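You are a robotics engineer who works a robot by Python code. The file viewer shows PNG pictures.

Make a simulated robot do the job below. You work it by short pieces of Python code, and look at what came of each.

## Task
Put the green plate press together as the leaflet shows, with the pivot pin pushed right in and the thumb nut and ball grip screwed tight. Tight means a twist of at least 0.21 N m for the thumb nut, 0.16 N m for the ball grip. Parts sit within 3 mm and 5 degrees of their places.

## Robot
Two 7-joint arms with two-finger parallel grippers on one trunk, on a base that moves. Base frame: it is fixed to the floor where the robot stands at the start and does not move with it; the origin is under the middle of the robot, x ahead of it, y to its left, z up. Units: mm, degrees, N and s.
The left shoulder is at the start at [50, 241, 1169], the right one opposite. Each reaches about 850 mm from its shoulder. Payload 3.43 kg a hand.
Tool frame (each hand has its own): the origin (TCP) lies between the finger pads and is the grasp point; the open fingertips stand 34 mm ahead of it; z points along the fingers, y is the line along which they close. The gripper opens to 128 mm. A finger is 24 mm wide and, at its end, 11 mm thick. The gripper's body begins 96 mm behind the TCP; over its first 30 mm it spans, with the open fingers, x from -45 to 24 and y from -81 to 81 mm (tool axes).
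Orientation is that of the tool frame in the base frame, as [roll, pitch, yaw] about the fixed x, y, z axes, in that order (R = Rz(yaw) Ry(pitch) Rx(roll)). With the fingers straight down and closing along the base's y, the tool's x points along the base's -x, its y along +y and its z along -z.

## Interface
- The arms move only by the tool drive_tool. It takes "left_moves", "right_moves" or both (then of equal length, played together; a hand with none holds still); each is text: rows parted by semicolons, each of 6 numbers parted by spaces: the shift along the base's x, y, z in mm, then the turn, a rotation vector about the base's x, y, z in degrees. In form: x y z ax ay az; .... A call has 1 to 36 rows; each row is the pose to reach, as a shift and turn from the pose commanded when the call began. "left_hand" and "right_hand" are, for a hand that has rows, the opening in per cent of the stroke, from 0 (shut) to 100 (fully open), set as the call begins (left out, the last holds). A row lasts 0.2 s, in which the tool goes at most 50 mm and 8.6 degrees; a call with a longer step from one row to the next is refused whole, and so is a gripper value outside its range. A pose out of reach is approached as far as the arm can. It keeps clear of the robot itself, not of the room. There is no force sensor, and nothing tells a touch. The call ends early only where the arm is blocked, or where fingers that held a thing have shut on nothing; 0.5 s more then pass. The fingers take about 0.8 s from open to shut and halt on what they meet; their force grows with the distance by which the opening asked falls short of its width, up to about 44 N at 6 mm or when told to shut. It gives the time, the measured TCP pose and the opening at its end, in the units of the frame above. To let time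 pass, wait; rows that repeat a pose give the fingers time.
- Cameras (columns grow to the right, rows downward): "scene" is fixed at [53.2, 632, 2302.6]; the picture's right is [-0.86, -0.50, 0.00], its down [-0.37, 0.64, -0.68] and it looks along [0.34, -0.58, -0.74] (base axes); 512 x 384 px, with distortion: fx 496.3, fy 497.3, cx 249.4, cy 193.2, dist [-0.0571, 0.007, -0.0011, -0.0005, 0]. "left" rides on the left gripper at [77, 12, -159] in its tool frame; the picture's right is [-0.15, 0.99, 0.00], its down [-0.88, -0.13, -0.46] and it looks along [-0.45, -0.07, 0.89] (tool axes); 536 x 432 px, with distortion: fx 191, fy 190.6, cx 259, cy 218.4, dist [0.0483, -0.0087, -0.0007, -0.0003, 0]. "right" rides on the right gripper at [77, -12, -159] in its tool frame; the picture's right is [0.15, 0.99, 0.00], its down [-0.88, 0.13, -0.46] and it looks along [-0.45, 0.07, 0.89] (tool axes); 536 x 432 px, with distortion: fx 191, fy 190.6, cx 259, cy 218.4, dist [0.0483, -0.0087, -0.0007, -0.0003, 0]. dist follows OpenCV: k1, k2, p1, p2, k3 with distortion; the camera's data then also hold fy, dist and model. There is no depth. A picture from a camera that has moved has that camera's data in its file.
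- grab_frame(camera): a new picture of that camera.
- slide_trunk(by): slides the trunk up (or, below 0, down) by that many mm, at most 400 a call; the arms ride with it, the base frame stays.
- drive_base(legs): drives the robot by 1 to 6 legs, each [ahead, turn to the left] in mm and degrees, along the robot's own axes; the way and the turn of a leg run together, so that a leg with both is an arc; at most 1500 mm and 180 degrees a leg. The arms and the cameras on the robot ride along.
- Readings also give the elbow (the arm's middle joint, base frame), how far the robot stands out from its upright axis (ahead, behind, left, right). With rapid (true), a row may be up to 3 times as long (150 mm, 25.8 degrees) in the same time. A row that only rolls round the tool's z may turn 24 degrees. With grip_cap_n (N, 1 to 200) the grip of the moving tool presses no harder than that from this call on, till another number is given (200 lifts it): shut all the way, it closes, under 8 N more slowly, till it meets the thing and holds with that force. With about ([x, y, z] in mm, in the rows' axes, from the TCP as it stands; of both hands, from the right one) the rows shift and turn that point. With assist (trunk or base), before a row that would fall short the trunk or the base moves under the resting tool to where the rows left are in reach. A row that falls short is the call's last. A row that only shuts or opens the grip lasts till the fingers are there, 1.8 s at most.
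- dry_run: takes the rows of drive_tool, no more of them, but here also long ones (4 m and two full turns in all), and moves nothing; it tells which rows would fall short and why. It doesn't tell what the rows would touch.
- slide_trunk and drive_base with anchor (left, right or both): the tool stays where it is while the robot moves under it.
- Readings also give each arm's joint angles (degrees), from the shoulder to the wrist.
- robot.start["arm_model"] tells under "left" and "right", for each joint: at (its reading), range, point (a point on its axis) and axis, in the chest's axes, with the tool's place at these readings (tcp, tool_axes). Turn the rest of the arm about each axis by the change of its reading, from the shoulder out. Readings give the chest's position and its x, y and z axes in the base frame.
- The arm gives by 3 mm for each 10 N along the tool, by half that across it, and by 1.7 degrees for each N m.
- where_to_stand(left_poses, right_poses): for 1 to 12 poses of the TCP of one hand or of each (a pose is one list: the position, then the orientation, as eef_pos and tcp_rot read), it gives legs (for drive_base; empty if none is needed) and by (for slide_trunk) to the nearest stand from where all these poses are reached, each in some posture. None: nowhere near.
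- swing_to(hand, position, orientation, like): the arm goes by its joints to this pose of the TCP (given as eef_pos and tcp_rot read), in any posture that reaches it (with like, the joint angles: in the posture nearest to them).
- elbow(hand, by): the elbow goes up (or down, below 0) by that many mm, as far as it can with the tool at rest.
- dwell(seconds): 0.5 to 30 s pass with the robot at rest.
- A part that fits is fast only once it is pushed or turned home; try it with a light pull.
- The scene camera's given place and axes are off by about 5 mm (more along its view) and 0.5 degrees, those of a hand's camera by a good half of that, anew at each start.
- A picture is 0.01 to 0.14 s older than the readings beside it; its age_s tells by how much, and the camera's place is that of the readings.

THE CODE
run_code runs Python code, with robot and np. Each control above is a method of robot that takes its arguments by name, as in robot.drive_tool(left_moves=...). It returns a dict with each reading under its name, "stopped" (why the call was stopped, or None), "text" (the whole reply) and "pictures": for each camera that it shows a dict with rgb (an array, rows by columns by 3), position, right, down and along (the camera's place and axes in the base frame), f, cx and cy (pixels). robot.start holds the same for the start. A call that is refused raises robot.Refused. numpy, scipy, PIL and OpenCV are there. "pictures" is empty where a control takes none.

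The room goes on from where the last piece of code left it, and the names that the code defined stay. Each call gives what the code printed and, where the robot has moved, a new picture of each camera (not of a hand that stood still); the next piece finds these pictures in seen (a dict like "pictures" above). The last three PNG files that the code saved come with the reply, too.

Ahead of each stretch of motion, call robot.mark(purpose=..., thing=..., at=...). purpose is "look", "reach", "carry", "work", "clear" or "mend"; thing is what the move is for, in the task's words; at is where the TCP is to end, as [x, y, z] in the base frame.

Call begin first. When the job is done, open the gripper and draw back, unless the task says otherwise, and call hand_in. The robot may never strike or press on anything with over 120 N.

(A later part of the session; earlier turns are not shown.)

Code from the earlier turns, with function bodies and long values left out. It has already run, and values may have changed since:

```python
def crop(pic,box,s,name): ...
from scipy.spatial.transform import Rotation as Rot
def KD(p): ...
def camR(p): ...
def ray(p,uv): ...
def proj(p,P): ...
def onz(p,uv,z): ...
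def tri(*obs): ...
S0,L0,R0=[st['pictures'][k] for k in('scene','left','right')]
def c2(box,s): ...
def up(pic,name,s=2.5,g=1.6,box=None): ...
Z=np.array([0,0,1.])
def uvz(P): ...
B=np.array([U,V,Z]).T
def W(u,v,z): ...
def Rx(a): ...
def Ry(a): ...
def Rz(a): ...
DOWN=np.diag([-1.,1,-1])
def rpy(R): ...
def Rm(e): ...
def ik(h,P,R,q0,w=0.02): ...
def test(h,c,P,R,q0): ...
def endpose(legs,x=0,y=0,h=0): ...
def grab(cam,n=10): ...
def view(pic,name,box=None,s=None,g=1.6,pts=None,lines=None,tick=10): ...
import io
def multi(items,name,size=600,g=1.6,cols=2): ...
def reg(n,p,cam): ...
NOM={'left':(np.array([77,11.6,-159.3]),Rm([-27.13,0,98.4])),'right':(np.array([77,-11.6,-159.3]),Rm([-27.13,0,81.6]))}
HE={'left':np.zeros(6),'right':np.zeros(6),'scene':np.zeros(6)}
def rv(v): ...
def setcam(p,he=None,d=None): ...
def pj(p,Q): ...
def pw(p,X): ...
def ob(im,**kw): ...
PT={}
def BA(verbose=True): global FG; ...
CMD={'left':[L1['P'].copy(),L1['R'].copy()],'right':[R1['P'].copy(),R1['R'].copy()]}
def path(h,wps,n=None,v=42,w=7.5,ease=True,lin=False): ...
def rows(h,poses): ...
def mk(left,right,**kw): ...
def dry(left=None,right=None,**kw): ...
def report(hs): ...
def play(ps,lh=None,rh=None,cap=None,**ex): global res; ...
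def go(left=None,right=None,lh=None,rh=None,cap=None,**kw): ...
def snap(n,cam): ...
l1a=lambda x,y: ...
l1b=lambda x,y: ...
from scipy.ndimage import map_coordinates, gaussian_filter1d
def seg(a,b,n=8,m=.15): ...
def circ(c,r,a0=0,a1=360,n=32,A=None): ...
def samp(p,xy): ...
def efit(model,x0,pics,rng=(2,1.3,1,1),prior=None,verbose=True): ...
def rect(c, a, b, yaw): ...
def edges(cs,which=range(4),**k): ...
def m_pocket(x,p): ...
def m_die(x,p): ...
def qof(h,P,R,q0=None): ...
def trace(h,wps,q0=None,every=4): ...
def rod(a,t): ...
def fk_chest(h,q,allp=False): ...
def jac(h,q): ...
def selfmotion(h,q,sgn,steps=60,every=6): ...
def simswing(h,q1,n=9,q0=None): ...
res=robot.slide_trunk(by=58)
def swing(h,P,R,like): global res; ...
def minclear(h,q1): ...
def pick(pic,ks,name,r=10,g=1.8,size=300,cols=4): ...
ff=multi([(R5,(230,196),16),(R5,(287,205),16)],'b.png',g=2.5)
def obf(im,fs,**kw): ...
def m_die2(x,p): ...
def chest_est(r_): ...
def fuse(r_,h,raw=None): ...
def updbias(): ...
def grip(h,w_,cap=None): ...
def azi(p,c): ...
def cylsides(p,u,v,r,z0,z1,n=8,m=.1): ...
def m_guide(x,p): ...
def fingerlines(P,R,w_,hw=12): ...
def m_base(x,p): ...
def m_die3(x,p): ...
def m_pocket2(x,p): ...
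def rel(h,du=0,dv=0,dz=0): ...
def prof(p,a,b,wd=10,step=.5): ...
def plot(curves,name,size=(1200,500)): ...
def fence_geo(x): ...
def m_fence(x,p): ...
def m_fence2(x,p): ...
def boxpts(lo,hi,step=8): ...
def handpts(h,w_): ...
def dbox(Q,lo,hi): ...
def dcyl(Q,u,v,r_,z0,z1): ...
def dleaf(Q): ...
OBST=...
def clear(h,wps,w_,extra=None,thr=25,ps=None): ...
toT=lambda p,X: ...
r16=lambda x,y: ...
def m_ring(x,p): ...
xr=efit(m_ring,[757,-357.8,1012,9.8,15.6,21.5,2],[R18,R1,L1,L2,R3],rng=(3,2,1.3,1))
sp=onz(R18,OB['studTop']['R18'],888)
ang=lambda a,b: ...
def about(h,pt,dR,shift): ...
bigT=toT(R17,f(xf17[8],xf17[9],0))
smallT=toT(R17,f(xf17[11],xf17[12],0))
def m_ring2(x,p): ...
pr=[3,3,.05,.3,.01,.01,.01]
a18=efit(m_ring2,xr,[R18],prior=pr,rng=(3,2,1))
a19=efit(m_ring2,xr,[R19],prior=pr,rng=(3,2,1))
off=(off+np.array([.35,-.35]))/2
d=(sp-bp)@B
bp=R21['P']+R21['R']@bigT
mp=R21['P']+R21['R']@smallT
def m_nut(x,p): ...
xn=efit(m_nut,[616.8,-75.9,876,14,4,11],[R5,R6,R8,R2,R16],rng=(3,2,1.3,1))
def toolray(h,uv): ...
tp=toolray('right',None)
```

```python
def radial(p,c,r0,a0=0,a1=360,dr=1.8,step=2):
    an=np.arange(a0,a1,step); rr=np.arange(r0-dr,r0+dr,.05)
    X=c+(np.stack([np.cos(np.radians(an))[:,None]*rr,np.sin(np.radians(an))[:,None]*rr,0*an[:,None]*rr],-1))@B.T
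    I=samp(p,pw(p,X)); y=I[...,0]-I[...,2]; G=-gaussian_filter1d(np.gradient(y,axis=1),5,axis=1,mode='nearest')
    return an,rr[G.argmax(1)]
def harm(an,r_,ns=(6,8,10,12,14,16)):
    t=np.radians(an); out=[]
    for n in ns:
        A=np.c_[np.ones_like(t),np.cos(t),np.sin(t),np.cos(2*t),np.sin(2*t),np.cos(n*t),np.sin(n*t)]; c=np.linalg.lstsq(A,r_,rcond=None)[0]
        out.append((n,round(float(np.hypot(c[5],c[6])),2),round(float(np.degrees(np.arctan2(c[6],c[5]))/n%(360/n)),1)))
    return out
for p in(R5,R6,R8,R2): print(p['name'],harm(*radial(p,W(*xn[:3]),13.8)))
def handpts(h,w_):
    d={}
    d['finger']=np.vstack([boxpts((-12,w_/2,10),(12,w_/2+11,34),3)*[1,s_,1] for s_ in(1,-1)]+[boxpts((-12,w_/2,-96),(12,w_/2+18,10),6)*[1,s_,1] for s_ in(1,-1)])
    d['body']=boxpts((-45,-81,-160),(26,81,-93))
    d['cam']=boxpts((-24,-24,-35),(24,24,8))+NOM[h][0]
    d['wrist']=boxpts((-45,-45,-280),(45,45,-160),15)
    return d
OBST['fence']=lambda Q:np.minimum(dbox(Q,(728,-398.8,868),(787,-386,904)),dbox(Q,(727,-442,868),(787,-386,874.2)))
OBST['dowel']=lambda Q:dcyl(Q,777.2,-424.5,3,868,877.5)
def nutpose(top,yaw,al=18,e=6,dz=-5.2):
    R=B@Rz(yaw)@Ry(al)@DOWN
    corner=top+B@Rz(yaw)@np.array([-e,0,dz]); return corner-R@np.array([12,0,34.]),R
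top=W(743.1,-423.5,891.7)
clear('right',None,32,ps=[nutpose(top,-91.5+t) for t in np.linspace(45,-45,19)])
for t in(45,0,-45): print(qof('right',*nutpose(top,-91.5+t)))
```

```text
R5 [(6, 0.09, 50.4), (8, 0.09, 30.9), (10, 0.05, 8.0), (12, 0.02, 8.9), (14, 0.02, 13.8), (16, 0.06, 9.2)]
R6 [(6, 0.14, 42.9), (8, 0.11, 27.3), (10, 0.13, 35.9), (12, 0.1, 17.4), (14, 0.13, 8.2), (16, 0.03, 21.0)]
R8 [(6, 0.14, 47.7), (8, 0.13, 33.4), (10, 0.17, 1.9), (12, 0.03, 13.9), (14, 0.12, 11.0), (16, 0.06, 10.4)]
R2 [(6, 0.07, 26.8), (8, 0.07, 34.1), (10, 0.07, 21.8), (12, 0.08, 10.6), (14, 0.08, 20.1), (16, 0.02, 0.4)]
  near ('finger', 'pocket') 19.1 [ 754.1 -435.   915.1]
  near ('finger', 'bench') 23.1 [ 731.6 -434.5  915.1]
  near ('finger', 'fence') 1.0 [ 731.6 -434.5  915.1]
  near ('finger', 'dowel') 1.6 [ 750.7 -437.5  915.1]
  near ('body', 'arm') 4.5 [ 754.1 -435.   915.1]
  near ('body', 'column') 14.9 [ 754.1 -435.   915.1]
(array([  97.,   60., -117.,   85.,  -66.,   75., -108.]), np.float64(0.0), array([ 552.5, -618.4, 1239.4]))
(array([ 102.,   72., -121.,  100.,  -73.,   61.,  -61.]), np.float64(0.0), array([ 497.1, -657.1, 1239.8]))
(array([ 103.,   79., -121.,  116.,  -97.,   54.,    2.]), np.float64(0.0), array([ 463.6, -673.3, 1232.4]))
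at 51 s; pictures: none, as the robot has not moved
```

```python
def nutpose(top,yaw,al=20,e=6.3,dz=-4.8):
    R=B@Rz(yaw)@Ry(al)@DOWN
    corner=top+B@Rz(yaw)@np.array([-e,0,dz]); return corner-R@np.array([11.7,0,34.]),R
Y0=-51.5
Pn,Rn=nutpose(W(*xn[:3]),Y0)
wr=[(W(752,-412,955),None),(W(665,-365,985),B@Rz(-75)@Ry(19)@DOWN),(W(615,-215,985),B@Rz(-60)@Ry(20)@DOWN),(Pn+W(0,-8,45),Rn),(Pn+W(0,0,18),Rn)]
clear('right',wr+[(Pn,Rn)],68); dry(None,wr+[(Pn,Rn)]); trace('right',wr)
```

```text
near ('finger', 'column') 9.2 [ 757.  -403.8  923. ]
  near ('finger', 'pocket') 17.5 [ 757.  -403.8  923. ]
  near ('finger', 'fence') 3.6 [ 756.4 -407.9  936.3]
  near ('finger', 'dowel') 22.1 [ 757.  -403.8  923. ]
  near ('finger', 'guide') 0.0 [ 713.2 -400.3  975.2]
  near ('finger', 'arm') 7.1 [ 713.2 -400.3  975.2]
  near ('finger', 'ram') 7.3 [ 613.  -203.5  984.5]
  near ('finger', 'bench') 7.6 [627.2 -88.5 899.7]
  near ('body', 'ram') 19.5 [627.2 -88.5 899.7]
every row is in reach
0 [ 756.  -408.8  939.4] [ 104.   68. -120.  100.  -72.   62.  -56.] 0.0 [ 516.9 -644.6 1249.9]
4 [ 650.7 -329.4  985. ] [ 110.   69. -117.  122.  -72.   68.  -54.] 0.0 [ 509.9 -647.7 1261.7]
8 [ 615.  -161.6  977.3] [ 104.   36. -112.  118.  -72.   58.  -42.] 0.0 [ 623.8 -515.1 1284.3]
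11 [627.2 -88.5 917.7] [  96.   20. -112.  102.  -74.   54.  -47.] 0.0 [ 654.2 -431.4 1247.3]
at 51 s; pictures: scene
```

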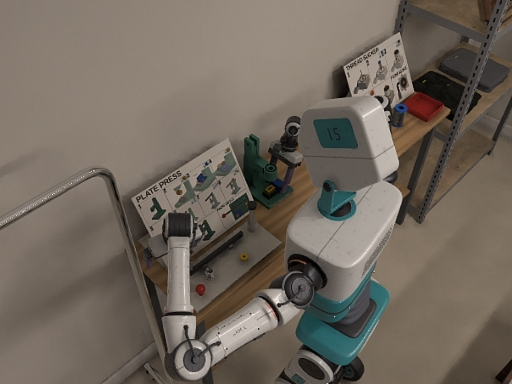

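```python
wr=[(W(753,-424,956),None),(W(665,-405,975),B@Rz(-78)@Ry(19)@DOWN),(W(598,-215,975),B@Rz(-58)@Ry(20)@DOWN),(Pn+W(-4,-12,42),Rn),(Pn+W(0,0,18),Rn)]
clear('right',wr,68,thr=15); r_=dry(None,wr+[(Pn,Rn)])
if 'every row' in r_['text']:
    robot.mark(purpose='reach',thing='thumb nut',at=Pn.round().tolist())
    go(None,wr)
    snap('R22','right')
    def m_nut2(x,p):
        u,v,z,r_,rh_=x; c=W(u,v,z); return [circ(c,rh_,n=14),circ(c,r_)]
    xn22=efit(m_nut2,xn[:5],[R22],prior=[3,3,.05,.5,.5])
    view(R22,'a.png',(205,160,315,260),10,g=1.8,lines=m_nut2(xn22,R22))
```

```text
near ('finger', 'column') 9.9 [ 757.5 -405.5  922.7]
  near ('finger', 'fence') 3.7 [ 758.  -413.4  935.3]
every row is in reach
right at [627.3 -88.1 917.2] err [ 0.03  0.47 -0.47] rot [ 0.08 -0.23  0.03] w 68.0 q [94.4, 20.3, -111.3, 102.5, -75.2, 55.0, -46.1]
stopped None trunk [-398.0, 3.0] base [220.2, -216.7, -6.3]
['R22'] [617.24 -75.69 876.52  13.78   3.51] +- [0.08 0.08 0.05 0.07 0.12] rms 0.19
a.png origin 205 160 scale 10
at 55 s; pictures: scene, right, a.png
```

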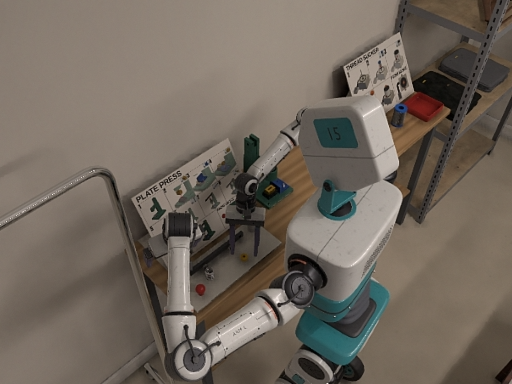

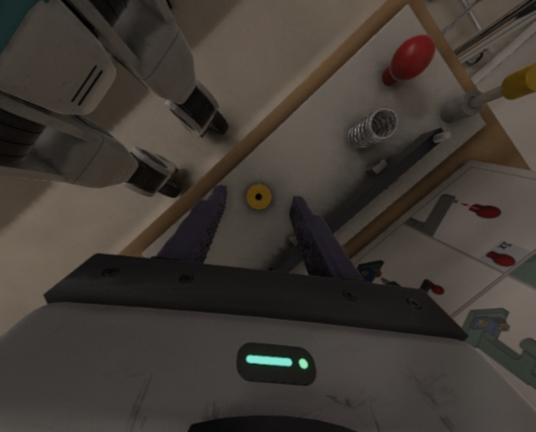

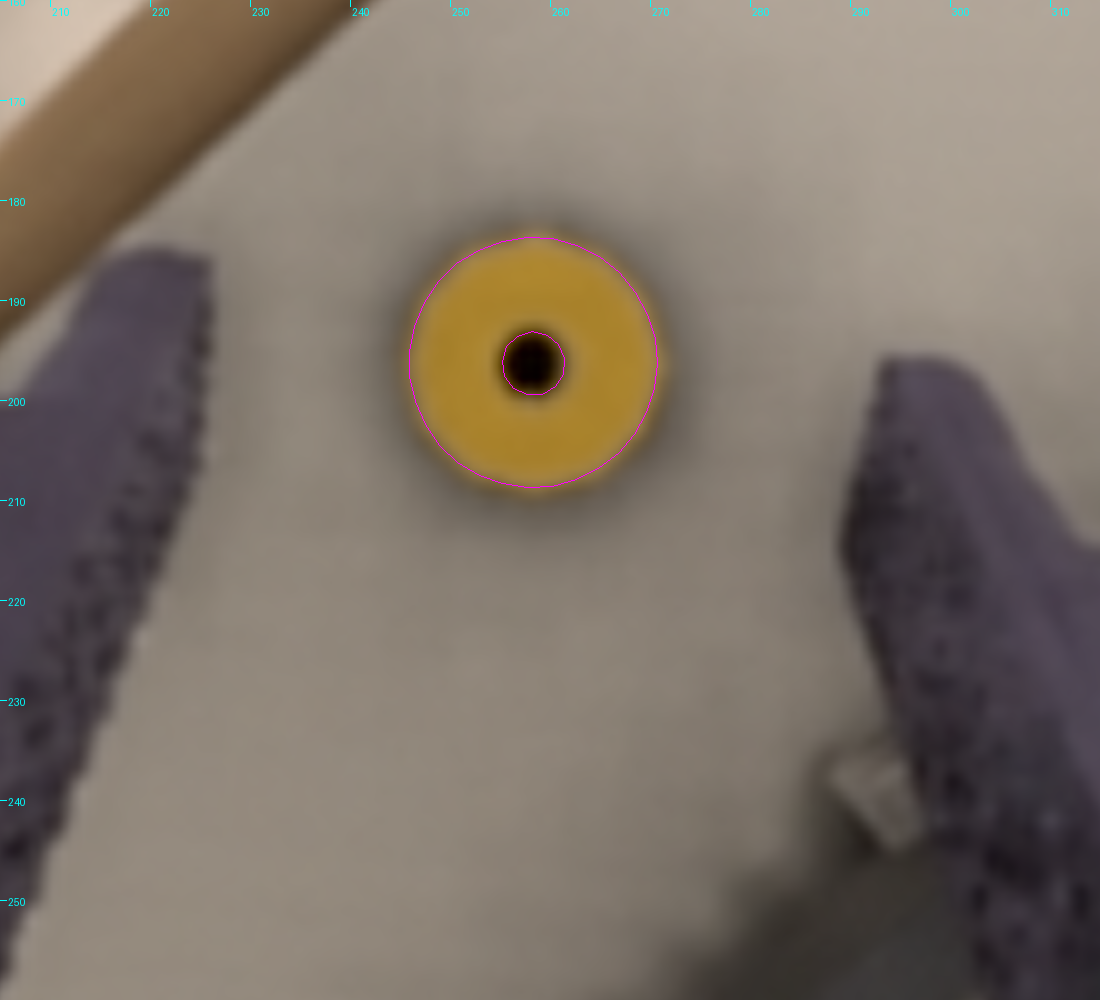

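```python
print(harm(*radial(R22,W(*xn22[:3]),13.8),ns=(8,10,12,16,20,24)))
go(None,[(Pn+W(.1,-.3,0),Rn)],v=12,rh=36)
grip('right',0,25)
snap('R23','right')
xn23=efit(m_nut2,xn22,[R23],prior=[3,3,.05,.3,.3])
nutT=toT(R23,W(*xn23[:3])); nutUp=R23['R'].T@Z; print(nutT)
view(R23,'a.png',(225,170,295,240),12,g=1.8,lines=m_nut2(xn23,R23))
Pn2=W(743.1,-423.5,888.2+17.5)-Rn@nutT
wr=[(rel('right',-3,-3,40),None),(W(605,-215,965),None),(W(665,-425,965),None),(Pn2+W(-12,-24,12),None)]
print(uvz(Pn2)); clear('right',wr+[(Pn2+[0,0,3],None)],28,thr=15); dry(None,wr+[(Pn2,None)])
```

```text
[(8, 0.02, 39.3), (10, 0.01, 26.2), (12, 0.09, 15.9), (16, 0.01, 18.5), (20, 0.01, 12.3), (24, 0.01, 1.9)]
right at [627.6 -88.8 899.4] err [ 0.23 -0.02 -0.29] rot [ 0.1  -0.21  0.03] w 36.1 q [92.4, 19.9, -112.4, 101.4, -76.8, 53.6, -46.6]
stopped None trunk [-398.0, 3.0] base [220.2, -216.7, -6.3]
right at [627.6 -88.9 899.4] err [ 0.22 -0.03 -0.28] rot [ 0.1  -0.21  0.03] w 25.0 q [92.4, 19.9, -112.4, 101.4, -76.8, 53.6, -46.6]
stopped None trunk [-398.0, 3.0] base [220.2, -216.7, -6.3]
['R23'] [616.65 -75.26 876.52  13.85   3.45] +- [0.08 0.08 0.05 0.07 0.1 ] rms 0.26
[ 8.16 -0.29 27.27]
a.png origin 225 170 scale 12
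[ 753.9 -436.6  928.5]
  near ('finger', 'bench') 14.9 [627.2 -88.9 906.9]
  near ('finger', 'fence') 4.3 [ 753.9 -436.6  931.5]
every row is in reach
at 57 s; pictures: scene, right, a.png
```

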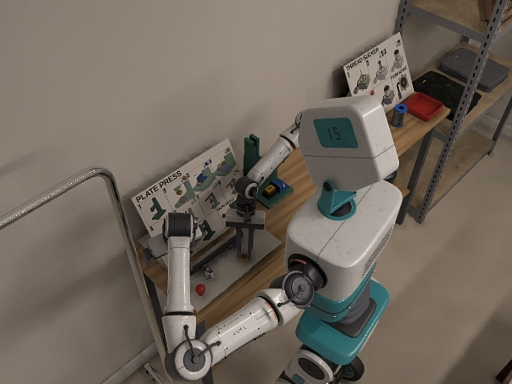

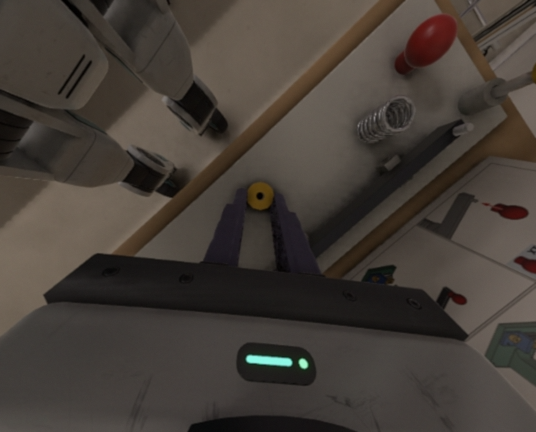

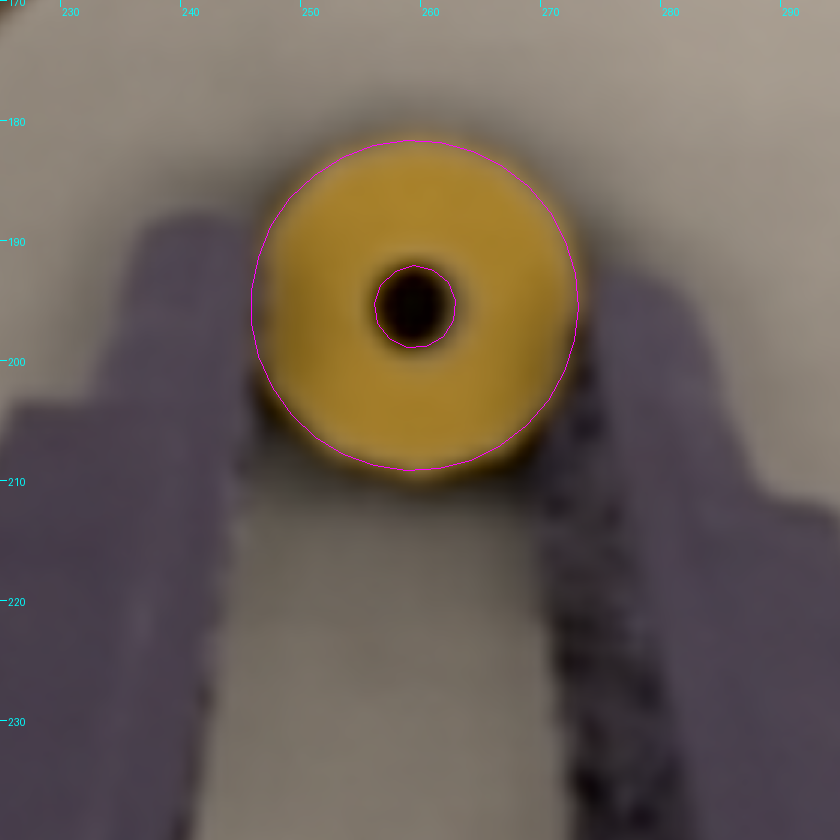

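```python
wr=[(rel('right',-3,-3,40),None),(W(605,-215,965),None),(W(665,-420,965),None),(Pn2+W(-3,-25,9),None)]
robot.mark(purpose='carry',thing='thumb nut',at=Pn2.round().tolist())
go(None,wr)
snap('R24','right')
n0=B.T@(R24['P']+R24['R']@nutT)
xn24=efit(m_nut2,np.r_[n0,xn23[3:]],[R24],prior=[3,3,.05,.3,.3]); print(n0)
ra=view(R24,'a.png',(215,130,325,230),10,g=1.8,lines=m_nut2(xn24,R24),pts=[PT['studTop'],PT['dowel']])
```

```text
Traceback (most recent call last):
  File "code62", line 4, in <module>
    go(None,wr)
    ~~^^^^^^^^^
  File "code12", line 45, in go
    def go(left=None,right=None,lh=None,rh=None,cap=None,**kw): return play(mk(left,right,**kw),lh,rh,cap)
                                                                       ~~~~^^^^^^^^^^^^^^^^^^^^^^^^^^^^^^^
  File "code12", line 41, in play
    res=robot.drive_tool(**a,**ex); READS.append({k:v for k,v in res.items() if k!='pictures'})
Refused: row 4 steps farther than a row can; nothing moved
at 57 s; pictures: scene
```

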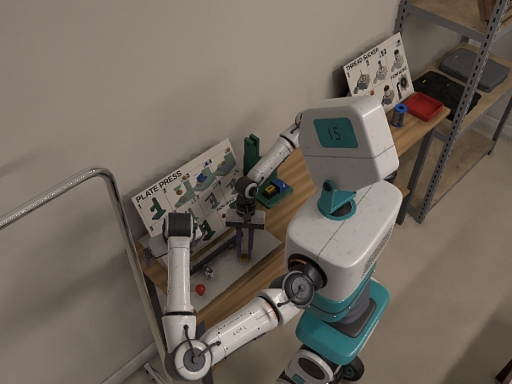

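```python
def mk(left,right,**kw):
    d={h:w_ for h,w_ in(('left',left),('right',right)) if w_}
    n=max(len(path(h,w_,**kw)) for h,w_ in d.items())
    while True:
        kw['n']=n; ps={h:path(h,w_,**kw) for h,w_ in d.items()}
        if all(np.linalg.norm(np.diff([CMD[h][0]]+[q[0] for q in p],axis=0),axis=1).max()<49.5 for h,p in ps.items()): return ps
        n+=1
go(None,wr)
snap('R24','right')
n0=B.T@(R24['P']+R24['R']@nutT)
xn24=efit(m_nut2,np.r_[n0,xn23[3:]],[R24],prior=[3,3,.05,.3,.3]); print(n0)
ra=view(R24,'a.png',(215,130,325,230),10,g=1.8,lines=m_nut2(xn24,R24),pts=[PT['studTop'],PT['dowel']])
```

```text
right at [ 751.5 -461.5  938.9] err [0.58 0.09 1.31] rot [ 0.05 -0.17  0.06] w 25.2 q [100.6, 64.3, -117.1, 84.3, -63.6, 78.2, -107.6]
stopped None trunk [-398.0, 3.0] base [220.2, -216.7, -6.3]
['R24'] [ 740.89 -448.12  916.13   13.76    4.02] +- [0.08 0.08 0.05 0.07 0.09] rms 0.26
[ 740.8  -448.36  916.13]
a.png origin 215 130 scale 10
at 60 s; pictures: scene, right, a.png
```

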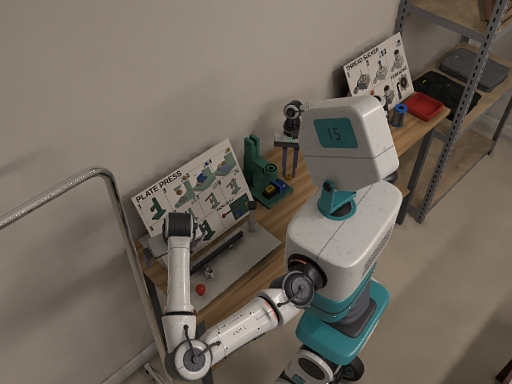

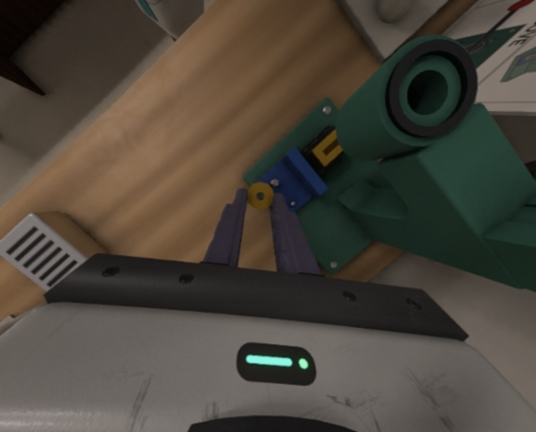

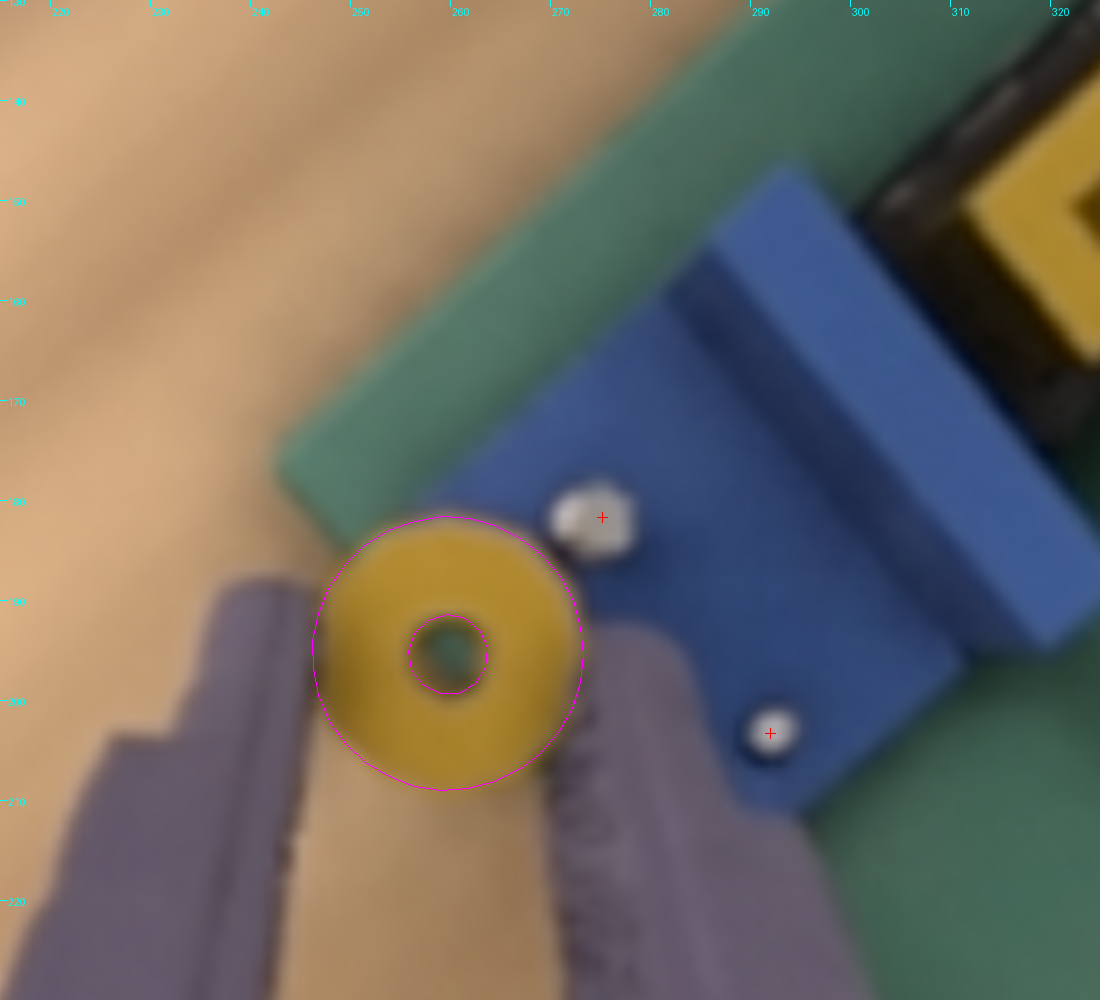

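```python
nutT=toT(R24,W(*xn24[:3]))
sp=onz(R24,ra(602,519),888.2); print(uvz(sp))
a24=efit(m_ring2,xr,[R24],prior=pr,rng=(3,2,1))
d=np.r_[(sp@B)[:2]-xn24[:2],907.5-xn24[2]]
go(None,[(rel('right',d[0],d[1]-4,d[2]+3),None),(rel('right',*d),None)],v=12)
snap('R25','right')
a25=efit(m_ring2,xr,[R25],prior=pr,rng=(3,2,1))
n0=B.T@(R25['P']+R25['R']@nutT); print(n0,'stud',(sp@B)[:2]+(a25-a24)[:2],'up',B.T@R25['R']@nutUp)
view(R25,'a.png',(235,170,285,220),16,g=2.2,lines=[circ(W(*n0),4)],pts=[PT['studTop']])
```

```text
[ 743.2 -423.5  888.2]
['R24'] [ 756.92 -357.89 1013.74   10.07   16.36   20.85    2.9 ] +- [0.04 0.06 0.05 0.03 0.01 0.01 0.01] rms 0.07
right at [ 753.  -436.5  929.5] err [-0.19  0.51  0.58] rot [ 0.08 -0.22  0.01] w 25.2 q [99.0, 61.8, -116.6, 85.5, -63.7, 75.6, -104.5]
stopped None trunk [-398.0, 3.0] base [220.2, -216.7, -6.3]
['R25'] [ 757.13 -358.11 1013.74   10.06   16.36   20.85    2.9 ] +- [0.04 0.05 0.05 0.03 0.01 0.01 0.01] rms 0.09
[ 742.77 -422.87  906.45] stud [ 743.37 -423.74] up [0. 0. 1.]
a.png origin 235 170 scale 16
at 61 s; pictures: scene, right, a.png
```

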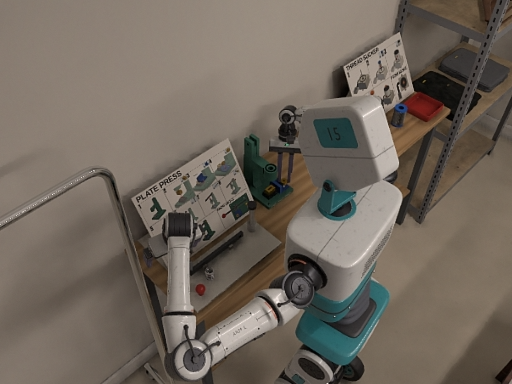

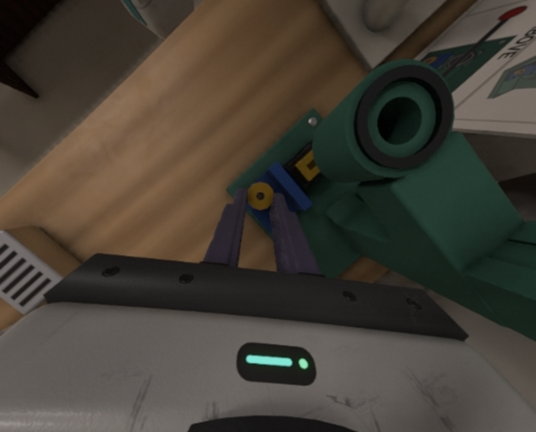

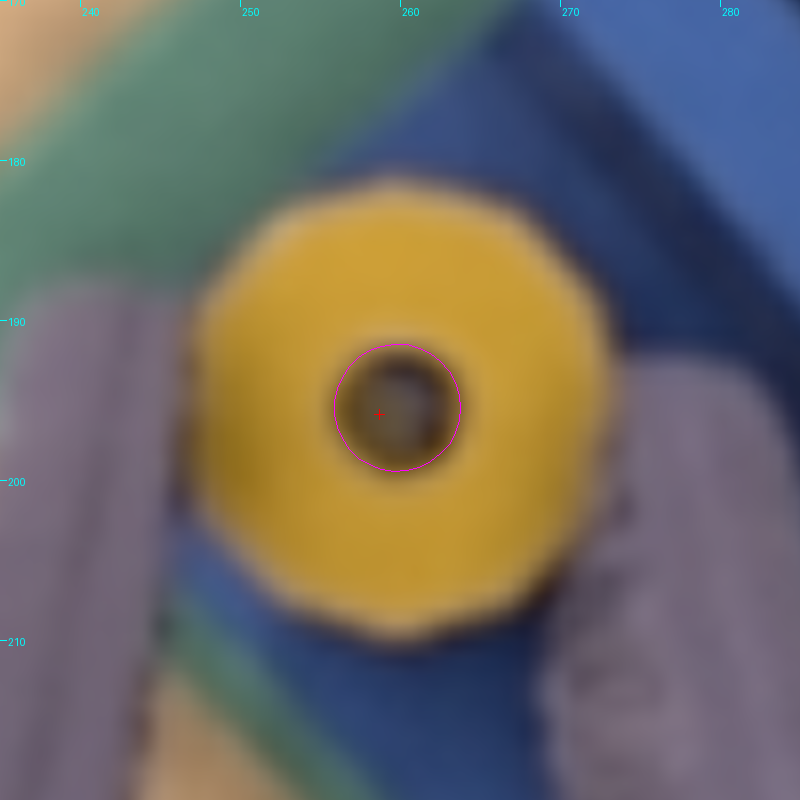

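```python
go(None,[(rel('right',.55,-.8,0),None),(rel('right',.55,-.8,-5),None)],v=2,ease=False)
def nutstate(n,show=True):
    p=snap(n,'right')
    a=efit(m_ring2,xr,[p],prior=pr,rng=(3,2,1),verbose=False)
    n0=B.T@(p['P']+p['R']@nutT); x=efit(m_nut2,np.r_[n0,xn24[3:]],[p],prior=[3,3,.05,.3,.3],verbose=False)
    print('nut by grip',n0,'seen',x,'ring off',(a-a24)[:2],harm(*radial(p,W(*x[:3]),13.8),ns=(12,)))
    if show: view(p,'a.png',(225,160,295,230),12,g=2.2,lines=m_nut2(x,p),pts=[PT['studTop']])
    return p
nutstate('R26');
```

```text
right at [ 753.8 -437.2  924. ] err [0.13 0.59 0.09] rot [ 0.05 -0.19  0.1 ] w 25.2 q [98.2, 61.5, -116.6, 85.0, -63.8, 75.1, -105.0]
stopped None trunk [-398.0, 3.0] base [220.2, -216.7, -6.3]
nut by grip [ 743.2  -423.37  901.32] seen [ 743.25 -423.49  901.32   13.92    4.07] ring off [0.14 0.57] [(12, 0.08, 17.6)]
a.png origin 225 160 scale 12
at 62 s; pictures: scene, right, a.png
```

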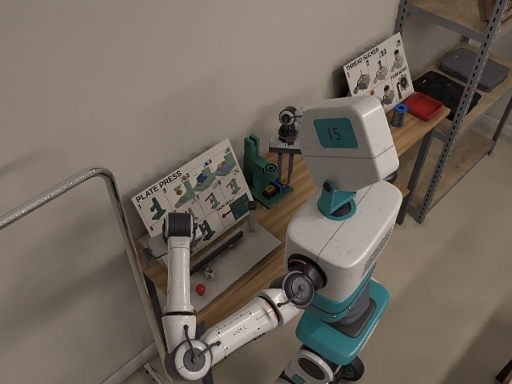

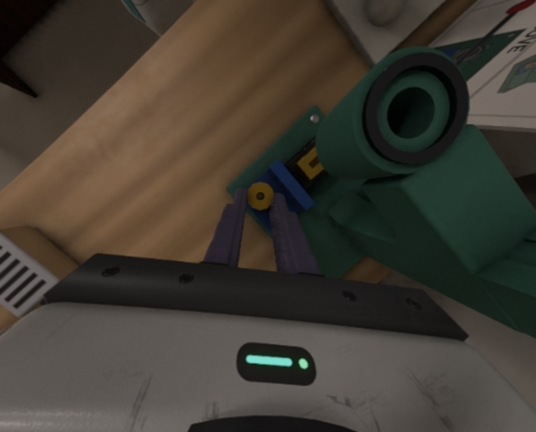

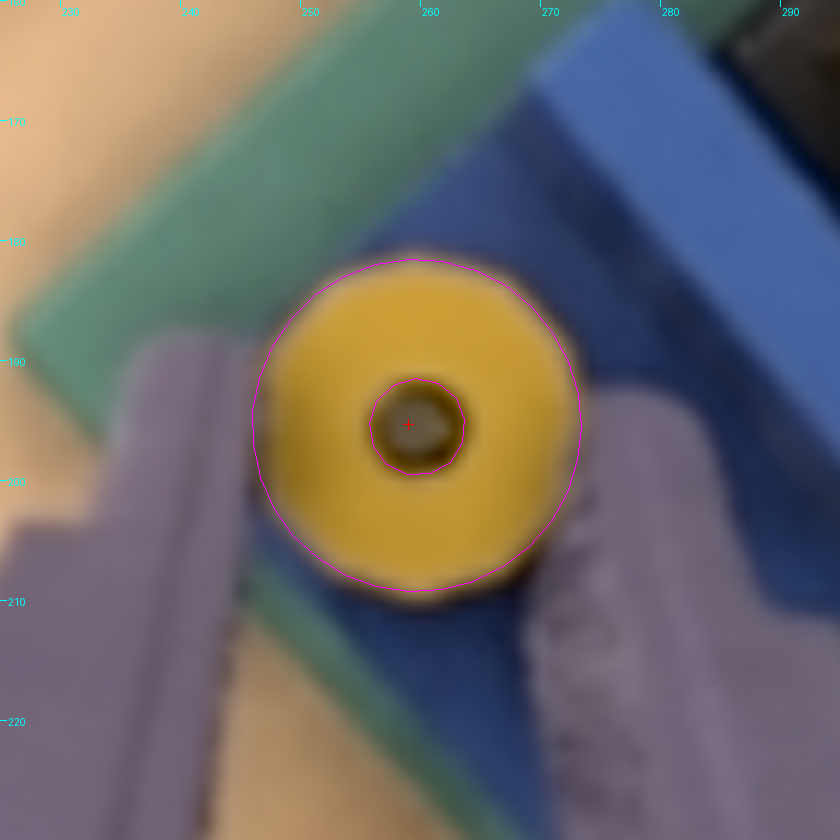

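```python
go(None,[(rel('right',0,0,-4),None)],v=2,ease=False)
nutstate('R27');
```

```text
right at [ 753.3 -437.2  920.1] err [-0.45  0.68  0.15] rot [ 0.07 -0.16  0.01] w 25.2 q [97.7, 61.4, -116.7, 84.8, -63.8, 74.7, -105.1]
stopped None trunk [-398.0, 3.0] base [220.2, -216.7, -6.3]
nut by grip [ 742.78 -423.59  897.26] seen [ 742.83 -423.72  897.26   13.93    4.08] ring off [-0.37 -0.09] [(12, 0.09, 16.9)]
a.png origin 225 160 scale 12
at 63 s; pictures: scene, right, a.png
```

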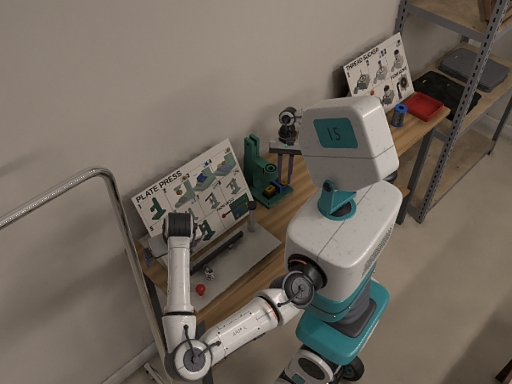

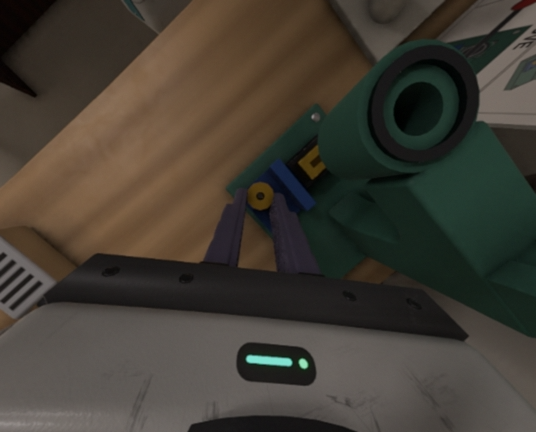

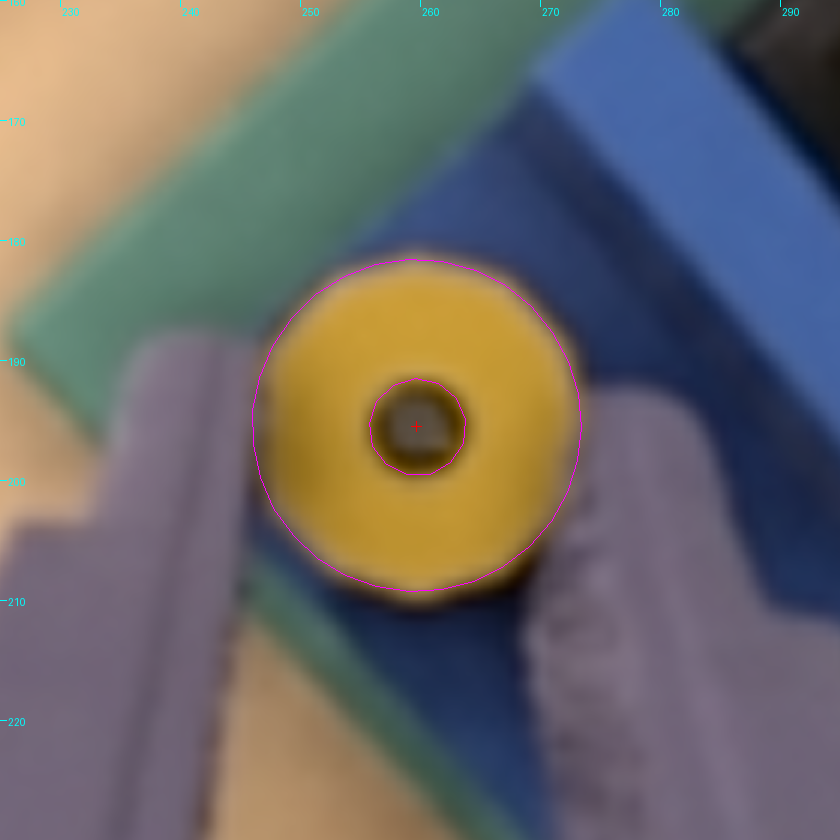

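```python
go(None,[(rel('right',0,0,-4.5),None)],v=2.3,ease=False)
nutstate('R28');
```

```text
right at [ 753.6 -437.3  918.2] err [-0.12  0.48  2.79] rot [ 0.11 -0.13  0.02] w 25.4 q [97.2, 61.2, -116.6, 84.3, -63.7, 74.5, -105.5]
stopped None trunk [-398.0, 3.0] base [220.2, -216.7, -6.3]
nut by grip [ 742.91 -423.61  895.37] seen [ 742.96 -423.7   895.37   13.97    4.15] ring off [-0.14 -0.23] [(12, 0.08, 17.2)]
a.png origin 225 160 scale 12
at 63 s; pictures: scene, a.png
```

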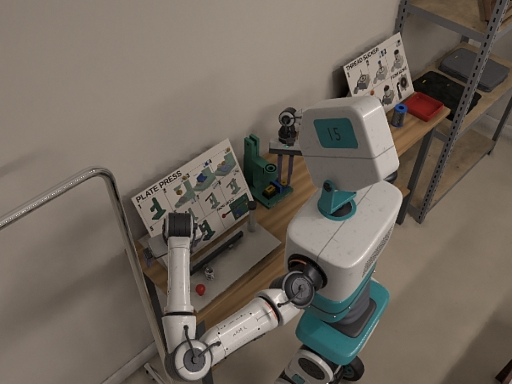

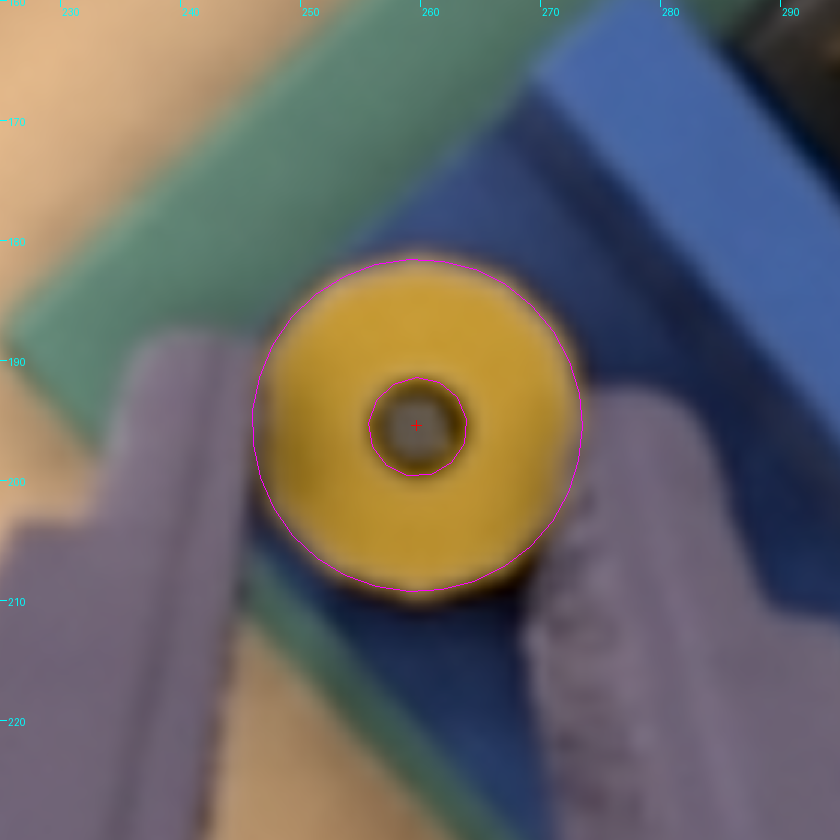

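```python
def arc(h,pt,deg,dz=0,step=8.4):
    n=int(np.ceil(abs(deg)/step)); P,R=CMD[h]
    return [(pt+Rz(deg*t)@(P-pt)+[0,0,dz*t],Rz(deg*t)@R) for t in np.arange(1,n+1)/n]
axis=CMD['right'][0]+CMD['right'][1]@nutT; print(uvz(axis))
ps=arc('right',axis,-90,.5)
clear('right',None,31,ps=ps,thr=12); print(robot.dry_run(right_moves=rows('right',ps))['text'])
robot.mark(purpose='work',thing='thumb nut',at=ps[-1][0].round().tolist())
play({'right':ps})
nutstate('R29');
```

```text
[ 743.  -424.5  892.6]
  near ('finger', 'fence') 1.4 [ 729.6 -435.2  915.9]
  near ('finger', 'dowel') 1.9 [ 751.7 -439.2  915.5]
every row is in reach
right at [ 729.5 -433.5  918.2] err [-0.16  1.68  2.29] rot [-0.14 -0.17  0.06] w 25.3 q [102.1, 81.4, -120.5, 118.9, -101.1, 53.1, 9.2]
stopped None trunk [-398.0, 3.0] base [220.2, -216.7, -6.3]
nut by grip [ 742.83 -423.33  895.29] seen [ 742.69 -423.4   895.29   13.91    4.16] ring off [-0.36 -0.15] [(12, 0.1, 17.5)]
a.png origin 225 160 scale 12
at 66 s; pictures: scene, right, a.png
```

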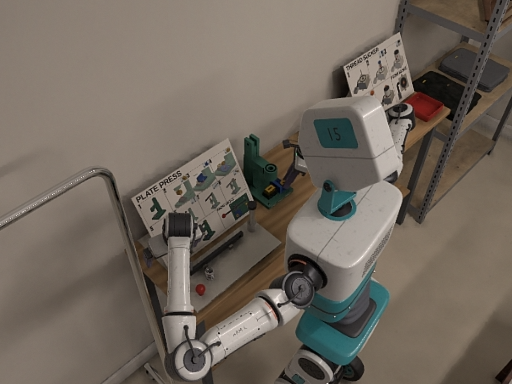

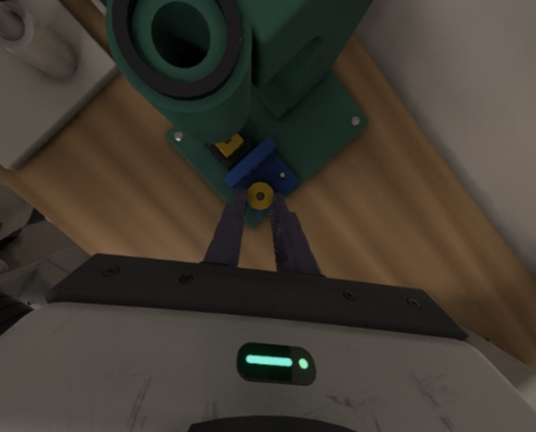

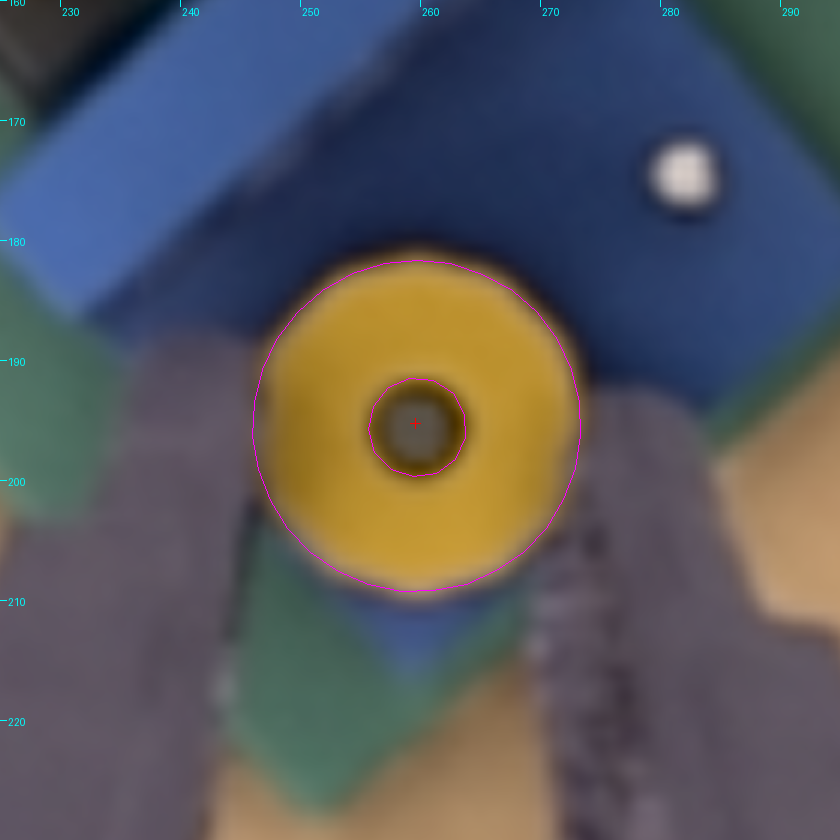

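```python
import contextlib
def quiet(fn,*a,**k):
    s_=io.StringIO()
    with contextlib.redirect_stdout(s_): r_=fn(*a,**k)
    if '!!' in s_.getvalue(): print(s_.getvalue()); raise RuntimeError('stopped')
    return r_
def err(h):
    P,R,_=fuse(res,h,res['pictures'].get(h)); return np.r_[B.T@(P-CMD[h][0]),B.T@np.degrees(Rot.from_matrix(R@CMD[h][1].T).as_rotvec())]
def stroke(dz_up,dz_dn,shift=np.zeros(3),cap=20,deg=90):
    global axis
    quiet(grip,'right',31.5); e0=err('right')
    ps=arc('right',axis,deg,dz_up); ps=[(P+shift,R) for P,R in ps]; axis=axis+shift
    quiet(play,{'right':ps}); e1=err('right')
    quiet(grip,'right',0,cap); w1=res['right_width']
    quiet(play,{'right':arc('right',axis,-deg,-dz_dn)}); e2=err('right')
    print('open',e0,'| start',e1,w1,'| end',e2,res['right_width'],res['right_joint angles'][:3]); return e2
for i in range(2):
    e=stroke(1.5,1.5,W(0,.6,0) if i==0 else np.zeros(3))
    if e[5]>.35: break
nutstate('R30');
```

```text
open [ 0.51  0.34  1.03 -0.21 -0.16  0.05] | start [-0.36  0.04 -1.15  0.03  0.14  0.1 ] 25.4 | end [ 0.41  0.47  2.35  0.04 -0.25  0.23] 25.4 [102.1, 81.4, -120.5]
open [-0.16  0.34  0.46 -0.07 -0.21  0.18] | start [0.52 0.55 0.56 0.12 0.17 0.27] 25.4 | end [-0.08  0.65  2.3   0.04 -0.15 -0.11] 25.4 [104.7, 81.2, -123.4]
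nut by grip [ 743.02 -423.03  895.3 ] seen [ 742.66 -423.22  895.3    13.9     4.12] ring off [-0.25  0.05] [(12, 0.09, 16.7)]
a.png origin 225 160 scale 12
at 80 s; pictures: scene, a.png
```

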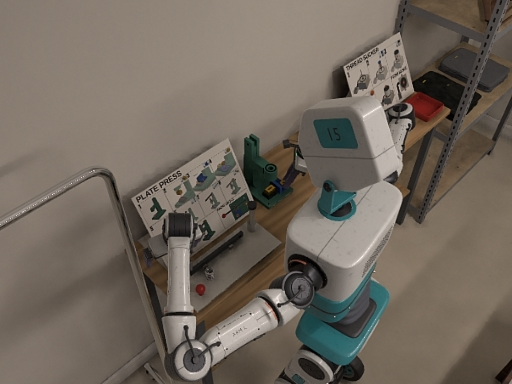

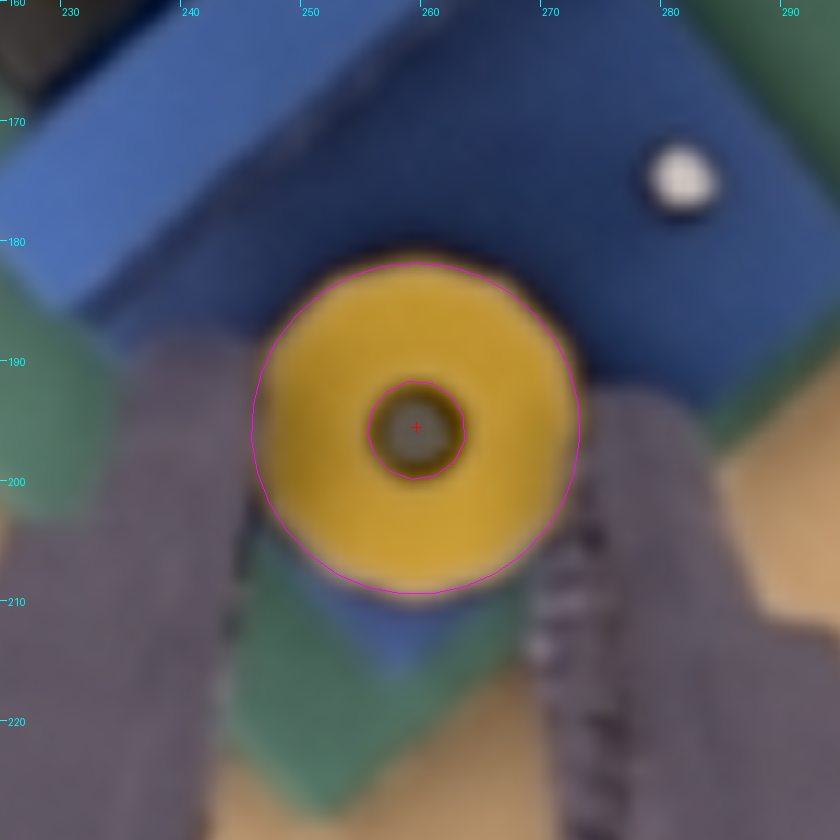

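```python
for i in range(2):
    e=stroke(1.5,1.5)
    if e[5]>.45: break
nutstate('R31',False)
go(None,[(rel('right',0,0,4),None)],v=4,ease=False)
nutstate('R32');
```

```text
open [ 0.01  0.69  1.09  0.07 -0.15 -0.04] | start [ 0.02  0.64 -0.58  0.1  -0.14  0.21] 25.3 | end [-0.07  0.54  0.33 -0.22  0.01 -0.14] 25.3 [102.0, 81.1, -120.9]
open [ 0.75  1.19 -0.32  0.12 -0.35 -0.16] | start [ 0.62 -0.46  1.36  0.01  0.25  0.01] 25.3 | end [ 0.08  0.57  1.22 -0.12 -0.12  0.11] 25.3 [102.8, 81.2, -121.6]
nut by grip [ 743.05 -423.25  894.34] seen [ 743.29 -422.93  894.34   13.82    4.07] ring off [-0.01 -0.37] [(12, 0.08, 17.1)]
right at [ 729.  -434.5  917.4] err [-0.64  0.08 -2.54] rot [-0.21 -0.04  0.02] w 25.3 q [102.8, 81.4, -121.5, 119.0, -101.2, 53.0, 9.4]
stopped None trunk [-398.0, 3.0] base [220.3, -216.6, -6.3]
nut by grip [ 742.66 -423.66  894.62] seen [ 742.9  -423.34  894.62   13.82    4.08] ring off [-0.32 -0.51] [(12, 0.08, 17.4)]
a.png origin 225 160 scale 12
at 96 s; pictures: scene, a.png
```

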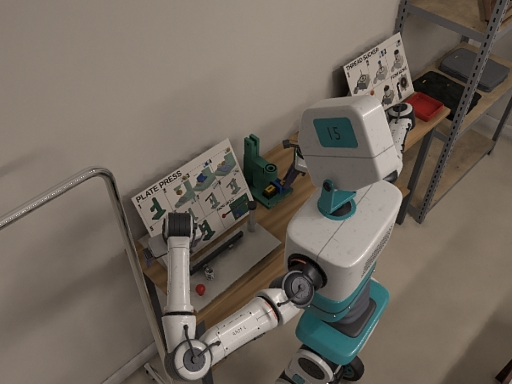

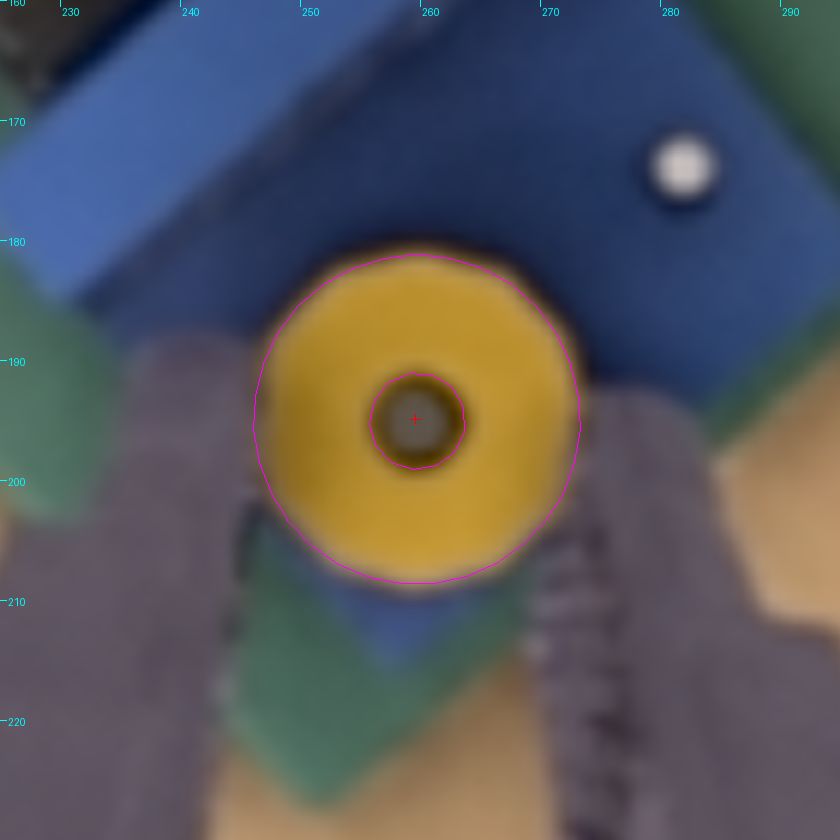

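```python
def phase():
    p=snap('Rtmp','right'); n0=B.T@(p['P']+p['R']@nutT); x=efit(m_nut2,np.r_[n0,xn24[3:]],[p],prior=[3,3,.05,.3,.3],verbose=False)
    return harm(*radial(p,W(*x[:3]),13.8),ns=(12,))[0][2],x[3]
for i in range(5):
    e=stroke(-4.2 if i==0 else .6,.6); ph=phase(); print(ph)
    if e[5]>.35 or abs(ph[0]-17)>3: break
nutstate('R33');
```

```text
open [ 0.71 -0.05  0.64  0.02  0.02  0.09] | start [-0.51 -0.15  0.51  0.37  0.01  0.21] 25.2 | end [ 0.1   0.58  1.41  0.03 -0.22 -0.03] 25.2 [102.3, 81.3, -121.1]
(17.0, np.float64(13.955605545225804))
open [ 0.37  0.42  0.53  0.04 -0.15 -0.18] | start [-0.57  0.25  0.83  0.29  0.14 -0.12] 25.1 | end [-0.67 -0.28  0.87  0.12 -0.02 -0.13] 25.1 [99.8, 81.6, -118.5]
(16.8, np.float64(13.916133389537709))
open [ 0.35  0.58  0.59  0.17  0.03 -0.16] | start [0.13 0.22 0.84 0.1  0.16 0.25] 25.3 | end [-0.37  0.67  0.47 -0.17  0.03  0.34] 25.3 [100.9, 81.2, -119.7]
(16.8, np.float64(13.906148676261145))
open [ 1.17  0.73  0.99 -0.24 -0.09  0.35] | start [ 0.46 -0.12 -0.26  0.24 -0.    0.23] 25.2 | end [-0.77  0.6   1.08 -0.06 -0.05 -0.11] 25.2 [104.5, 81.0, -123.6]
(17.4, np.float64(13.883889384510944))
open [-0.09  0.16  0.47  0.01 -0.06 -0.18] | start [0.31 0.34 0.44 0.16 0.21 0.15] 25.4 | end [-0.04  0.31  1.05 -0.15 -0.24 -0.03] 25.4 [104.0, 81.1, -123.1]
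(16.0, np.float64(13.883439267811134))
nut by grip [ 743.05 -423.37  893.35] seen [ 742.87 -423.42  893.35   13.88    4.17] ring off [-0.31 -0.11] [(12, 0.1, 16.6)]
a.png origin 225 160 scale 12
at 133 s; pictures: scene, a.png
```

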